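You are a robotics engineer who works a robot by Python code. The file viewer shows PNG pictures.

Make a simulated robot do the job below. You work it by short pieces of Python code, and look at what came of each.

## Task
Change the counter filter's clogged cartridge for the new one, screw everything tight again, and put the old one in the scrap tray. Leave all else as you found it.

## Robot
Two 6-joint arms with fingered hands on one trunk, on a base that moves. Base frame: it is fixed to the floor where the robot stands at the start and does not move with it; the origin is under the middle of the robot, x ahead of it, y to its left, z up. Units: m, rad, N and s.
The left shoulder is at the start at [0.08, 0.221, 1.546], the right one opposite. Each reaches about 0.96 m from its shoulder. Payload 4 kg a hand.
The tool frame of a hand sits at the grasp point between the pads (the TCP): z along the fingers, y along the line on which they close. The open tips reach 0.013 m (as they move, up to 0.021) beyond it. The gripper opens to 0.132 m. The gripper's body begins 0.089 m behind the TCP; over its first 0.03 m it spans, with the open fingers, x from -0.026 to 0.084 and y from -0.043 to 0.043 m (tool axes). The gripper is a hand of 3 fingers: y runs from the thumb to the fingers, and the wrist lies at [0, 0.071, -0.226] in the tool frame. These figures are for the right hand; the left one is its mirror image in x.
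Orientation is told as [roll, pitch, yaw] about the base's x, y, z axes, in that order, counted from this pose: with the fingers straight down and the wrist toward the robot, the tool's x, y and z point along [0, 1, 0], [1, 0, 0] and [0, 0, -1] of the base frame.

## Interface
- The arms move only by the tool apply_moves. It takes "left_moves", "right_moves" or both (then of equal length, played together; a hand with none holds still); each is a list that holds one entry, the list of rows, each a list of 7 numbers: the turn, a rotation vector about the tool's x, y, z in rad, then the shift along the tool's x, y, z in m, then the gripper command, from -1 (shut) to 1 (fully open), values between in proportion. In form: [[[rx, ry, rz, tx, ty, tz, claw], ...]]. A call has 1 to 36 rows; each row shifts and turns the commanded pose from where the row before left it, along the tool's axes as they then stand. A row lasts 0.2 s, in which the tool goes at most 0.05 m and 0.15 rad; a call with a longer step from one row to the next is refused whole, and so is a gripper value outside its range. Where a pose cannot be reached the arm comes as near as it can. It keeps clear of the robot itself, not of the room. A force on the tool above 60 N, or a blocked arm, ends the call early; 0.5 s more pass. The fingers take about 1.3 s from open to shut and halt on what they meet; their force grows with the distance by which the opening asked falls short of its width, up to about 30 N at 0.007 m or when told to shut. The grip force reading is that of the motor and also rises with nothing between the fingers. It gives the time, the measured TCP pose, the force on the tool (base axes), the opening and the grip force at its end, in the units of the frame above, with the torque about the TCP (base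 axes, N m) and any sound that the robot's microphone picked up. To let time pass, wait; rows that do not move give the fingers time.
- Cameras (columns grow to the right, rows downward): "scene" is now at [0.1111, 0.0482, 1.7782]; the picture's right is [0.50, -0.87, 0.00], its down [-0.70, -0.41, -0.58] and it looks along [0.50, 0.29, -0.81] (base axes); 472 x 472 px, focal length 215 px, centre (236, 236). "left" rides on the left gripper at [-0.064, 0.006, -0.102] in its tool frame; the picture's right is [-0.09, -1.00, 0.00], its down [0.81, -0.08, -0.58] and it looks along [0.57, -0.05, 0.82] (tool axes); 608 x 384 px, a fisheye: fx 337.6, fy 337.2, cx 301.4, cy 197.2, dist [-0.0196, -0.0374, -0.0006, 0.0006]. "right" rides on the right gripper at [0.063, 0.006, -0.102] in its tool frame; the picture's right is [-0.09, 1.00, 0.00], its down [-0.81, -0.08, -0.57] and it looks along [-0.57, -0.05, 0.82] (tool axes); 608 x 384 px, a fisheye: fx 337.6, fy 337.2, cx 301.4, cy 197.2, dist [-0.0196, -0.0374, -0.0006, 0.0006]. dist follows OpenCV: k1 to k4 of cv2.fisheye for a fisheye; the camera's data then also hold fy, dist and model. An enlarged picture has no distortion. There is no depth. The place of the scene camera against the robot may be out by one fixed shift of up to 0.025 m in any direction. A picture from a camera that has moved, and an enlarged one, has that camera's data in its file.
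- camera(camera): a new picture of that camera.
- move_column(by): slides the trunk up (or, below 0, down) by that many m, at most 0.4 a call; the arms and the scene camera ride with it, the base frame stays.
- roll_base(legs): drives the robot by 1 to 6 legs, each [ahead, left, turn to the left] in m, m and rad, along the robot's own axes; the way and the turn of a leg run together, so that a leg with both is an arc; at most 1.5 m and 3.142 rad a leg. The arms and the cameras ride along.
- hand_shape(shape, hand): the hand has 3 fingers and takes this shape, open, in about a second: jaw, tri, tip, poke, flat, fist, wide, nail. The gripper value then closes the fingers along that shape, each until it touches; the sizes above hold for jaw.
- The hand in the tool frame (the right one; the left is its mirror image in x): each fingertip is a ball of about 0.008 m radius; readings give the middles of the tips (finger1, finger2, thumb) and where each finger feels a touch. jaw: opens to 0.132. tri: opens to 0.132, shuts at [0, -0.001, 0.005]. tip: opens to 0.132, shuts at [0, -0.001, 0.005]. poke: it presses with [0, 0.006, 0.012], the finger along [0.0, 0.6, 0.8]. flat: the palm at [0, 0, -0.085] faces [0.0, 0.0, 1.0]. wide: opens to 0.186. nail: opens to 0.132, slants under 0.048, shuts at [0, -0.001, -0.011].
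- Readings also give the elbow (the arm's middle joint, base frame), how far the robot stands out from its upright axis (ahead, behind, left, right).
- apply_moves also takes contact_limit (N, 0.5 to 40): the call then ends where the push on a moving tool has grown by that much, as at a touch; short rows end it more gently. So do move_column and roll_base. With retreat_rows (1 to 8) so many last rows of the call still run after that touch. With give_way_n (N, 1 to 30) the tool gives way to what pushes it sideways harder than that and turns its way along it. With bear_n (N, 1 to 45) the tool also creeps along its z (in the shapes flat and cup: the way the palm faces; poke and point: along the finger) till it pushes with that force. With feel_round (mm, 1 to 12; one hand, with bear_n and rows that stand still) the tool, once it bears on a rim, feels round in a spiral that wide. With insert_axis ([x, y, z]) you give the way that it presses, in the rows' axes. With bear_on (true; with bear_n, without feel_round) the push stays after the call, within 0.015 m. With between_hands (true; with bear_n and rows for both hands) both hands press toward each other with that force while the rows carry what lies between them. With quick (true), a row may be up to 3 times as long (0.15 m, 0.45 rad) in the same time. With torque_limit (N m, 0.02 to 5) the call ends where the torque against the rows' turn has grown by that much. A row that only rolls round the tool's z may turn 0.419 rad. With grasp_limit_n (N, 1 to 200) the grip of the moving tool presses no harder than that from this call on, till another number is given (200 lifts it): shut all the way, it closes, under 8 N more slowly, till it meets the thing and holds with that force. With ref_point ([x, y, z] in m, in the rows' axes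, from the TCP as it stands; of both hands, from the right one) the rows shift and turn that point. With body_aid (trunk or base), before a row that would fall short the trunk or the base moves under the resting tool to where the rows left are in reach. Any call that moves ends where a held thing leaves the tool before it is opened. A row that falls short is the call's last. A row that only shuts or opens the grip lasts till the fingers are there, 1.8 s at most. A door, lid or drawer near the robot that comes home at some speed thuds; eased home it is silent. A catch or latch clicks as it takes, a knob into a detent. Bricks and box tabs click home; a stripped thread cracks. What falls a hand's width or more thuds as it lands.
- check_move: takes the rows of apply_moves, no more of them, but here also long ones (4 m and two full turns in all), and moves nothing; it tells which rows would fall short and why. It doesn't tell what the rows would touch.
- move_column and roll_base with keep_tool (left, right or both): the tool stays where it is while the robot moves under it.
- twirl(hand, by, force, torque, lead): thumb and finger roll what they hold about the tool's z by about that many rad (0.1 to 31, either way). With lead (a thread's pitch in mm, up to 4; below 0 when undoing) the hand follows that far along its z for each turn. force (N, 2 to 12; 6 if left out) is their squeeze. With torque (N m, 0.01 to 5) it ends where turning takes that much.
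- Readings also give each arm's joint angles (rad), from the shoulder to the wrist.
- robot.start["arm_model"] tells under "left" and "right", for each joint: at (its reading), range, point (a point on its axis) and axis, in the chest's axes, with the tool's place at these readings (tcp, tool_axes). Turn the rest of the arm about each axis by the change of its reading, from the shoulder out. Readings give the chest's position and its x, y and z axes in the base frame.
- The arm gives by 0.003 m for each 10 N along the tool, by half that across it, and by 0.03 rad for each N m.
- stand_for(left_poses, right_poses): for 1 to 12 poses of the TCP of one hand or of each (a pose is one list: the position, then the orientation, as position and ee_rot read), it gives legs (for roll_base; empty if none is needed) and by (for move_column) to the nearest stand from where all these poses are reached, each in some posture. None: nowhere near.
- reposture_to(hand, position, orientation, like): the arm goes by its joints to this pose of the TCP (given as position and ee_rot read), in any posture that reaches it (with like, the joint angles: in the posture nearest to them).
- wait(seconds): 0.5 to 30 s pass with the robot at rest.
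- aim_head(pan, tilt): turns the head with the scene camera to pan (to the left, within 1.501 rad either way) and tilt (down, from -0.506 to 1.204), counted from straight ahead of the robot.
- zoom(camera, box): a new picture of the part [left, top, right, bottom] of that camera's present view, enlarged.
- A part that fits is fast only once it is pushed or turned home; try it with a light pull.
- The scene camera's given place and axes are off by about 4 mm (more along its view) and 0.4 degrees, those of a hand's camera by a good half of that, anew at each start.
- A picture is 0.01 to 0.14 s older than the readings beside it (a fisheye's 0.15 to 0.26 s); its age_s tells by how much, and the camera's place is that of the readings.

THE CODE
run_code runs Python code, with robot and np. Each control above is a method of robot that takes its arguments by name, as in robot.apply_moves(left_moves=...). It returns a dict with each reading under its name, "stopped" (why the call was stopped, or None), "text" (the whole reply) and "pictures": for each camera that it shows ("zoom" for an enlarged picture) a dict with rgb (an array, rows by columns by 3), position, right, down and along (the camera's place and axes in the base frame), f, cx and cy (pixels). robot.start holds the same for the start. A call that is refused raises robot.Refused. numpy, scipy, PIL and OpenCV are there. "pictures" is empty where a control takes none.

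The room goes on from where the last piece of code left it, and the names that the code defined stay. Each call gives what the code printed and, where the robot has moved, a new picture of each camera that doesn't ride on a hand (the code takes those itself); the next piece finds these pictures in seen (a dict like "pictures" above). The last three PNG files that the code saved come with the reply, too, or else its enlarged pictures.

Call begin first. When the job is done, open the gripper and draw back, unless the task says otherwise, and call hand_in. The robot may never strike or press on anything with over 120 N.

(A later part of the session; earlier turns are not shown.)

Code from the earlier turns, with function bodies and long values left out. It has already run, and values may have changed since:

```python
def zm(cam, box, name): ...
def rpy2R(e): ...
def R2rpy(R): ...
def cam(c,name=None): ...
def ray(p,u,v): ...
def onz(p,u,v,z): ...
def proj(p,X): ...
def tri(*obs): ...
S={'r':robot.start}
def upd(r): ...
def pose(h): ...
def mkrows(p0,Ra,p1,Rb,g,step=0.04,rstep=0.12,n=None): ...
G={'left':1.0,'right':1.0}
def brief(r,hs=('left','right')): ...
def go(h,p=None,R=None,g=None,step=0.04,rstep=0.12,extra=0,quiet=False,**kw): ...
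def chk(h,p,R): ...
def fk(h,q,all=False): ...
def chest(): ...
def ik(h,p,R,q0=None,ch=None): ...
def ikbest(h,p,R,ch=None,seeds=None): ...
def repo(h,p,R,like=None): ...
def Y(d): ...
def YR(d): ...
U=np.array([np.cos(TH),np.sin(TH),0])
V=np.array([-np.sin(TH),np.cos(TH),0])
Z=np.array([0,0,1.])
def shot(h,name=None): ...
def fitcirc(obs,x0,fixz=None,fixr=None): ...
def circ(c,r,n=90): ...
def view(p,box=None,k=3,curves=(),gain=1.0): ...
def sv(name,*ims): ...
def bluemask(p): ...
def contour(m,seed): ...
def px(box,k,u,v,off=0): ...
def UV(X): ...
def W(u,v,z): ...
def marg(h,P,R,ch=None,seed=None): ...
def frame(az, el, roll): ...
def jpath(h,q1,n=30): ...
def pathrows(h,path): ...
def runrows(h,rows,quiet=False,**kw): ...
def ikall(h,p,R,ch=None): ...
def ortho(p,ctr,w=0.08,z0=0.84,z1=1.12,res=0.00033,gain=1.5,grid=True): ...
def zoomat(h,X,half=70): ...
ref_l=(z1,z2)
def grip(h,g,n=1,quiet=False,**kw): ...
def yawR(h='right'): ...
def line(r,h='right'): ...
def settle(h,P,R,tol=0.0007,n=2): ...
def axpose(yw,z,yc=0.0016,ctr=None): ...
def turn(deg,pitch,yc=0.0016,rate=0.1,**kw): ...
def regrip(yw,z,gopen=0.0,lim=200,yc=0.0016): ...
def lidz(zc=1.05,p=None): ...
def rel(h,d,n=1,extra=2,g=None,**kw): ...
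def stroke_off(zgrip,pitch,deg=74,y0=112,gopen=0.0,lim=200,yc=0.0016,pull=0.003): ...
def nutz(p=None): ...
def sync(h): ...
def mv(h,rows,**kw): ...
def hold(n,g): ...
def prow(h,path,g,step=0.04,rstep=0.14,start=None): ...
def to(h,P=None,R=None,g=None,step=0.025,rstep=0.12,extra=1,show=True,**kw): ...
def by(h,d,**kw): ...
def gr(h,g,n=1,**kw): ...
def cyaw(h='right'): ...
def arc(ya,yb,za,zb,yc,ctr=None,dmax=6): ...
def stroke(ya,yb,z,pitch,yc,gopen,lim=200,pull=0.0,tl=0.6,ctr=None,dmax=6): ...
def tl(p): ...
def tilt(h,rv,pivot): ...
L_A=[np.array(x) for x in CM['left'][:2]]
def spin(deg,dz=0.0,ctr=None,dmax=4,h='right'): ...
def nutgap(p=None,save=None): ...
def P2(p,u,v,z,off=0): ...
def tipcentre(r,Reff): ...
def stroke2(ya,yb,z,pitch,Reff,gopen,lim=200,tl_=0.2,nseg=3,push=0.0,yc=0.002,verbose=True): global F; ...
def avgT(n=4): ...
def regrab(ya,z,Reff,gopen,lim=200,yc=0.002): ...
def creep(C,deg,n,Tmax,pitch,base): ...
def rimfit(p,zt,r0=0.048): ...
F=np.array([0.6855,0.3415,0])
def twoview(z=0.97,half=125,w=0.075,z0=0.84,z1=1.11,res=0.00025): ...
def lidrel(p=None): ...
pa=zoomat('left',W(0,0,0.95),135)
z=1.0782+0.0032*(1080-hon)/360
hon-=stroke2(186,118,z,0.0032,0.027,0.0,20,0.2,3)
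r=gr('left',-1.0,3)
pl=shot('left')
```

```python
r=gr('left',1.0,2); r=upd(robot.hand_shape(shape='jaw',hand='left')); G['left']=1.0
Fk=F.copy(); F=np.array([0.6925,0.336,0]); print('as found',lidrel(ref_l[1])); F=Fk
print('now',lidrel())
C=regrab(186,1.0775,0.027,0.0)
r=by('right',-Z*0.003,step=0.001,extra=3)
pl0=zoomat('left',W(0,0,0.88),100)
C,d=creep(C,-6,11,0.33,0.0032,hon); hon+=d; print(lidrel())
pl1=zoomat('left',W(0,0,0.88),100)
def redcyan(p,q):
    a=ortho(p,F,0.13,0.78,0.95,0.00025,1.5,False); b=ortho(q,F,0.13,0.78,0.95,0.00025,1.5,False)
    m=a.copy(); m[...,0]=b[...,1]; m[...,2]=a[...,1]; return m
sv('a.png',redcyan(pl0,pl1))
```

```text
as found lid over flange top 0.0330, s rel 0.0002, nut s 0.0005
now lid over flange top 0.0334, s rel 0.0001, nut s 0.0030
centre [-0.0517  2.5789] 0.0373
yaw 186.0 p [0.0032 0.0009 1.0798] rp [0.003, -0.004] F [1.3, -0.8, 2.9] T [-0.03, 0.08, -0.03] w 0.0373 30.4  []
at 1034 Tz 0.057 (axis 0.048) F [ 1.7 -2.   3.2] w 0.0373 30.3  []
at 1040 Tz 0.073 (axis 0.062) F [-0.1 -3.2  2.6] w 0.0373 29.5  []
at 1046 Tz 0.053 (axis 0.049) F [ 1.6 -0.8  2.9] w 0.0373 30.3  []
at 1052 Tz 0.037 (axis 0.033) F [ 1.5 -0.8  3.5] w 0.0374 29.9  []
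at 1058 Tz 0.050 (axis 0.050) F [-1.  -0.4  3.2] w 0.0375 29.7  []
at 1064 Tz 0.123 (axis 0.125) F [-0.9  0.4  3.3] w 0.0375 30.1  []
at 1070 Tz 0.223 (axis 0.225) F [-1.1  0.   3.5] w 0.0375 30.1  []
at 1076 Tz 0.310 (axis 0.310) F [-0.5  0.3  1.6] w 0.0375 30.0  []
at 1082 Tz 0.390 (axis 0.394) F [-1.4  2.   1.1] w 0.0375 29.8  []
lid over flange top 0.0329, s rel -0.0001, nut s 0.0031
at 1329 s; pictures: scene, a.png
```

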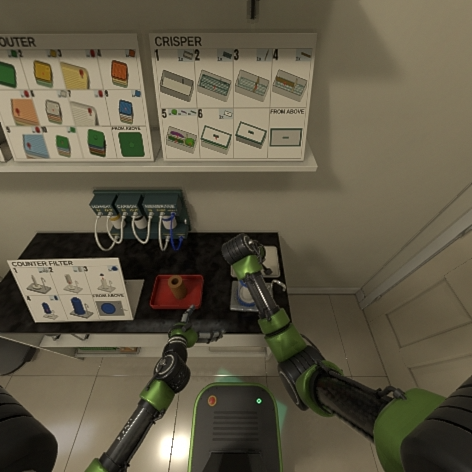

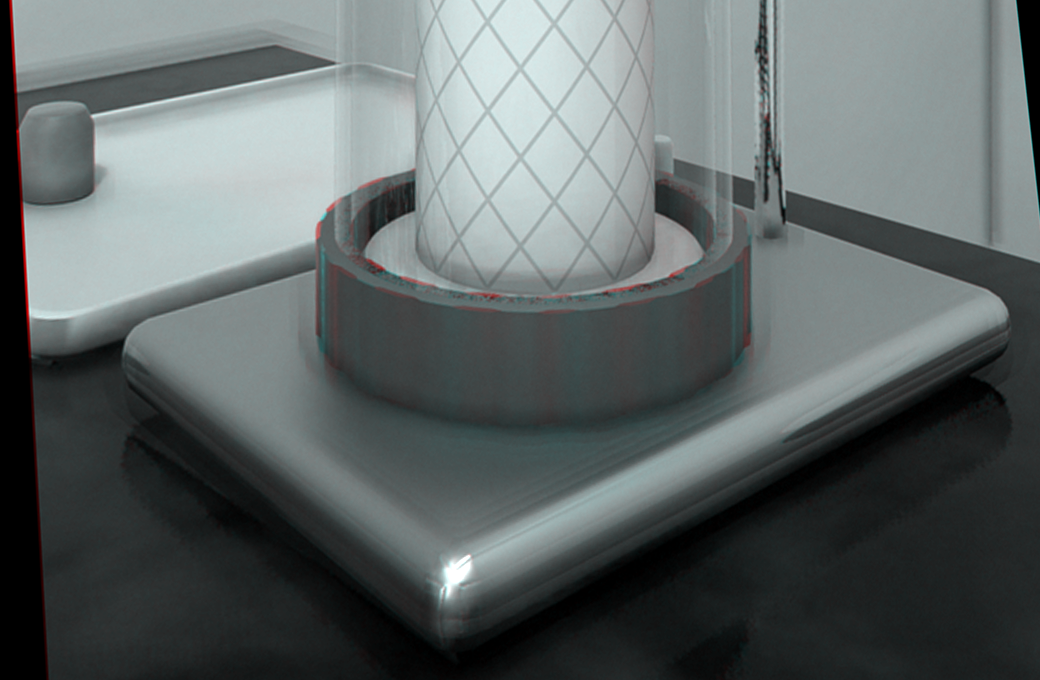

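```python
r=by('right',-Z*0.003,step=0.001,extra=3)
C,d=creep(C,-3,4,0.55,0.0032,hon); hon+=d
pl1=zoomat('left',W(0,0,0.88),100); print(S['r']['right_fingertips'])
sv('a.png',redcyan(pl0,pl1))
```

```text
yaw 132.9 p [ 0.0025 -0.0023  1.0784] rp [0.001, -0.005] F [-1.8, 2.3, 6.8] T [0.04, 0.02, 0.42] w 0.0375 30.1  []
at 1085 Tz 0.440 (axis 0.445) F [-1.1  2.5  7.5] w 0.0375 29.9  []
at 1088 Tz 0.457 (axis 0.459) F [-1.4  1.9  8.2] w 0.0377 30.1  []
at 1090 Tz 0.453 (axis 0.453) F [-1.   0.6  8.1] w 0.0377 30.2  []
at 1091 Tz 0.583 (axis 0.581) F [-2.3  0.8  2.2] w 0.0377 30.0 stopped in row 4 (right hand): the torque grew by the amount asked; the commanded pose is now the measured one []
[[0.0123, 0.0256, 0.0036], [-0.0118, 0.027, 0.005], [-0.0001, -0.0246, 0.0027]]
at 1341 s; pictures: scene, a.png
```

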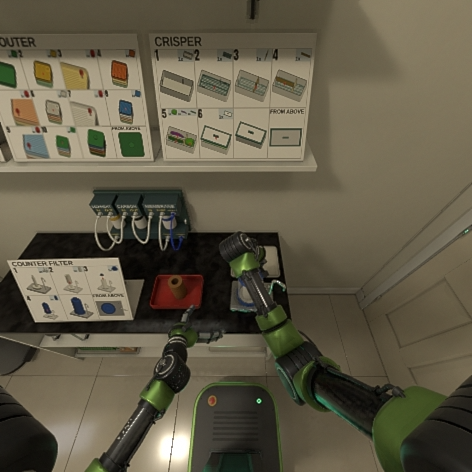

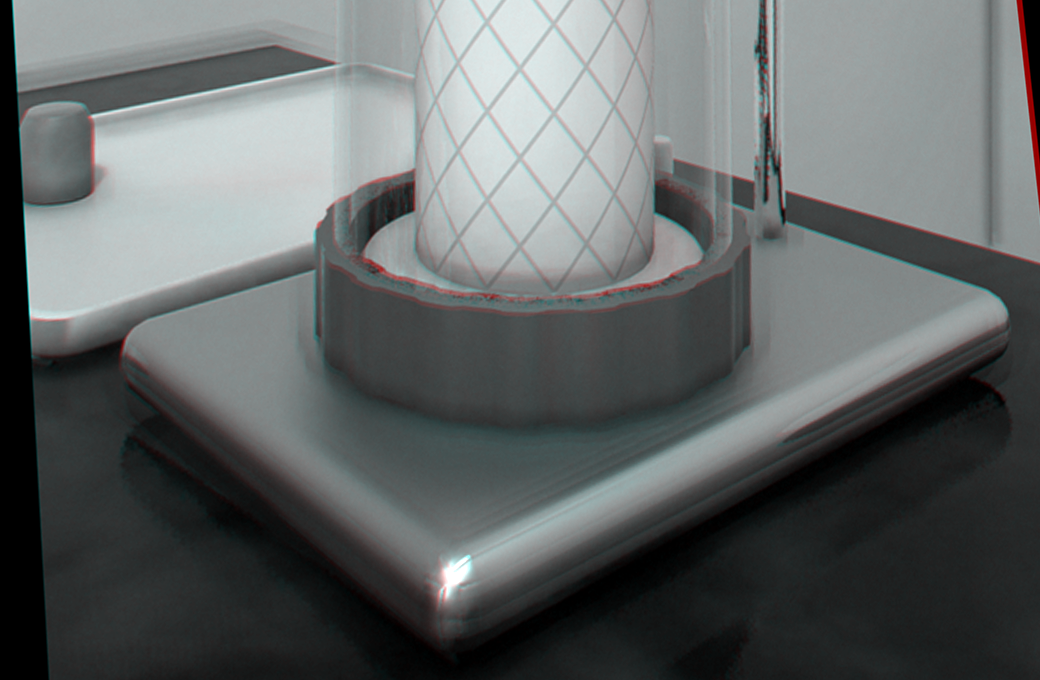

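```python
r=mv('right',prow('right',spin(2.0,0,C,1),-1)+hold(3,-1)); line(r)
if r['right_wrist_torque'][2]>0.15: r=mv('right',prow('right',spin(1.0,0,C,1),-1)+hold(3,-1)); line(r)
r=by('right',Z*0.003,step=0.001,extra=3); print(lidrel())
r=by('right',-Z*0.002,step=0.001,extra=1)
for g in (-0.35,-0.2,0.2): r=gr('right',g,1)
line(r); sync('right')
r=by('right',Z*0.03,step=0.008)
r=to('right',W(0,0,1.16),YR(150),step=0.015)
print(lidrel())
r=to('right',W(-0.13,-0.27,1.17),YR(145),g=1.0,step=0.03)
pa=zoomat('left',W(0,0,0.96),140); sv('a.png',ortho(pa,F,0.13,0.79,1.11,0.0004),ortho(ref_l[0],np.array([0.6925,0.336,0]),0.13,0.79,1.11,0.0004))
zS=zm('scene',[140,225,300,345],'b.png')
```

```text
yaw 124.4 p [ 0.002  -0.0023  1.0785] rp [-0.005, 0.001] F [-0.8, 1.1, 2.1] T [0.04, 0.06, 0.26] w 0.0377 30.2  []
yaw 125.3 p [ 0.0021 -0.0024  1.0785] rp [-0.002, -0.001] F [-0.2, 0.9, 1.7] T [0.04, 0.04, 0.03] w 0.0377 30.1  []
yaw 125.2 p [ 0.002  -0.0021  1.079 ] rp [0.001, 0.001] F [-1.7, 1.0, 0.5] T [-0.07, -0.02, 0.03] w 0.0373 29.8  []
lid over flange top 0.0330, s rel 0.0001, nut s 0.0015
yaw 125.2 p [ 0.002  -0.002   1.0788] rp [0.0, 0.001] F [-2.0, 0.5, 0.2] T [-0.07, -0.03, 0.1] w 0.0373 30.2  []
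yaw 125.2 p [ 0.0024 -0.0025  1.078 ] rp [-0.001, 0.0] F [-0.5, 0.6, 0.2] T [0.0, 0.0, 0.02] w 0.0774 0.1  []
yaw 125.2 p [ 0.0016 -0.0035  1.1072] rp [-0.001, 0.0] F [-0.2, -0.3, 0.2] T [-0.02, 0.0, 0.0] w 0.0775 0.1  []
yaw 149.9 p [-0.0002 -0.      1.1609] rp [-0.005, 0.003] F [0.0, -0.6, 0.1] T [0.0, 0.01, -0.02] w 0.0776 0.0  []
lid over flange top 0.0330, s rel -0.0001, nut s 0.0013
yaw 145.1 p [-0.1304 -0.2714  1.1704] rp [-0.002, 0.001] F [0.6, -0.7, 1.3] T [-0.02, -0.02, -0.01] w 0.132 0.1  []
at 1353 s; pictures: scene, a.png, b.png
```

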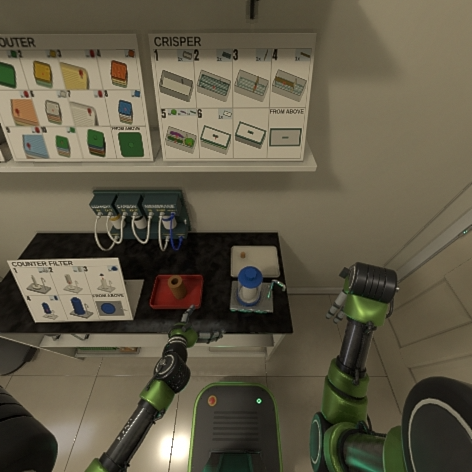

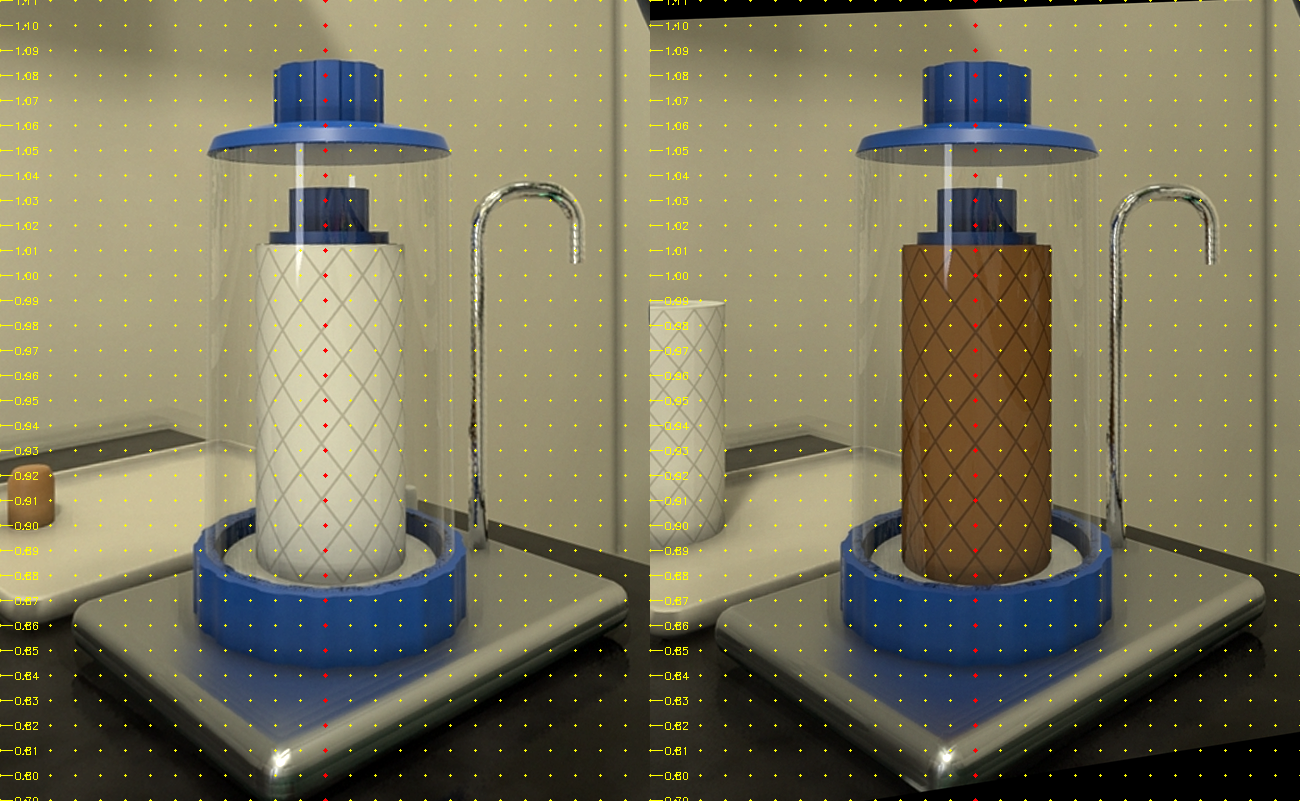

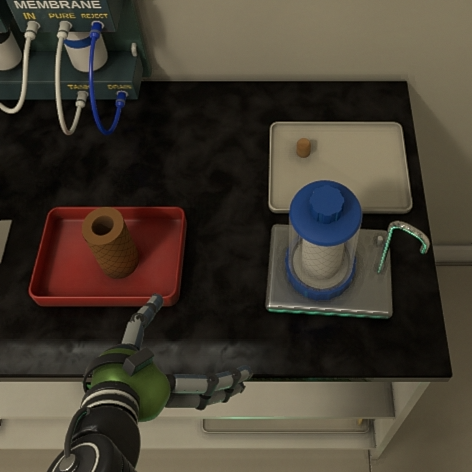

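```python
P=L_A[0]+Z*0.07+V*0.06-U*0.01; rr=chk('left',P,L_A[1])
if 'every row is in reach' in rr['text']: r=to('left',P,L_A[1],step=0.02)
r=upd(robot.roll_base(legs=[[-0.13,0,0]])); brief(r); print(r['robot x, y, heading'])
sF=cam('scene')
u,v=proj(sF,W(0,0.15,0.9))[0]
zS=zm('scene',[int(u-70),int(v-60),int(u+70),int(v+80)],'b.png')
zl=zoomat('left',W(-0.03,0.3,0.88),130); sv('a.png',view(zl,None,1,(),1.3)[::-1,::-1],view(cam('left'),None,1.5,(),1.3)[::-1,::-1])
```

```text
every row is in reach
left fingertips at the last pose, as now bent (base frame): [[0.451, 0.473, 1.057], [0.464, 0.466, 1.075], [0.531, 0.598, 1.066]]
yaw 230.4 p [-0.1602  0.2242  1.069 ] rp [0.872, 0.0] F [0.1, -0.5, 0.3] T [-0.04, 0.03, 0.01] w 0.132 0.0  []
left p [0.3629, 0.5145, 1.0683] rot [0.871, -0.003, -2.091] F [0.4, -0.2, 0.4] T [0.0, 0.0, -0.02] w 0.132 ff 0.1
right p [0.4774, 0.0305, 1.1702] rot [-0.002, -0.001, 2.703] F [0.3, 0.0, 0.3] T [-0.02, 0.05, -0.03] w 0.132 ff 0.2
[0.0309, 0.288, 0.177]
at 1358 s; pictures: scene, b.png, a.png
```

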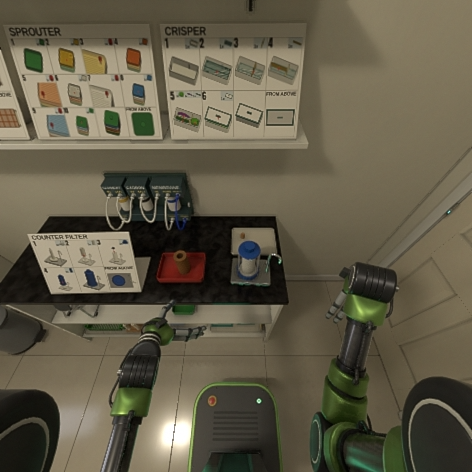

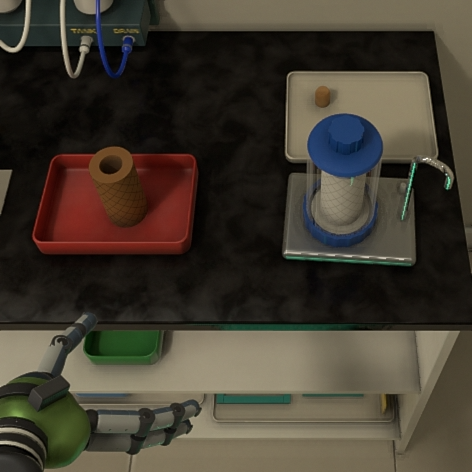

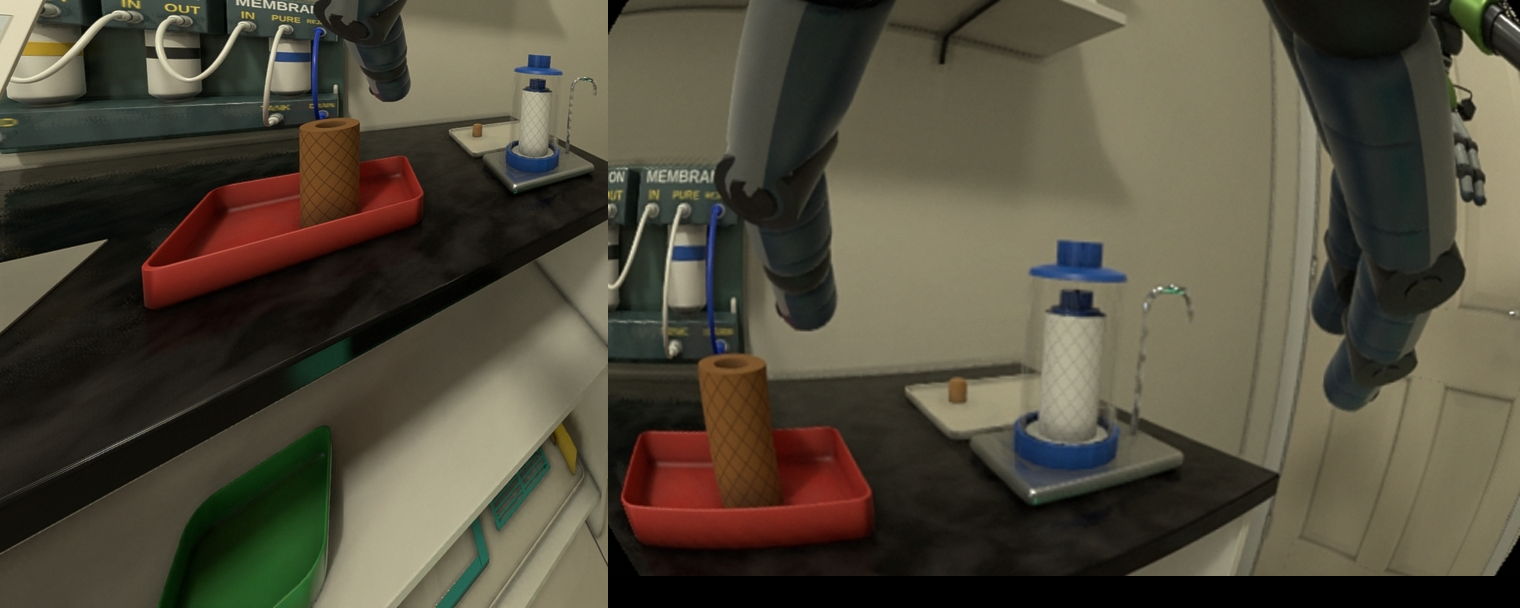

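Request:
hand_in()

```text
Handed in.
```

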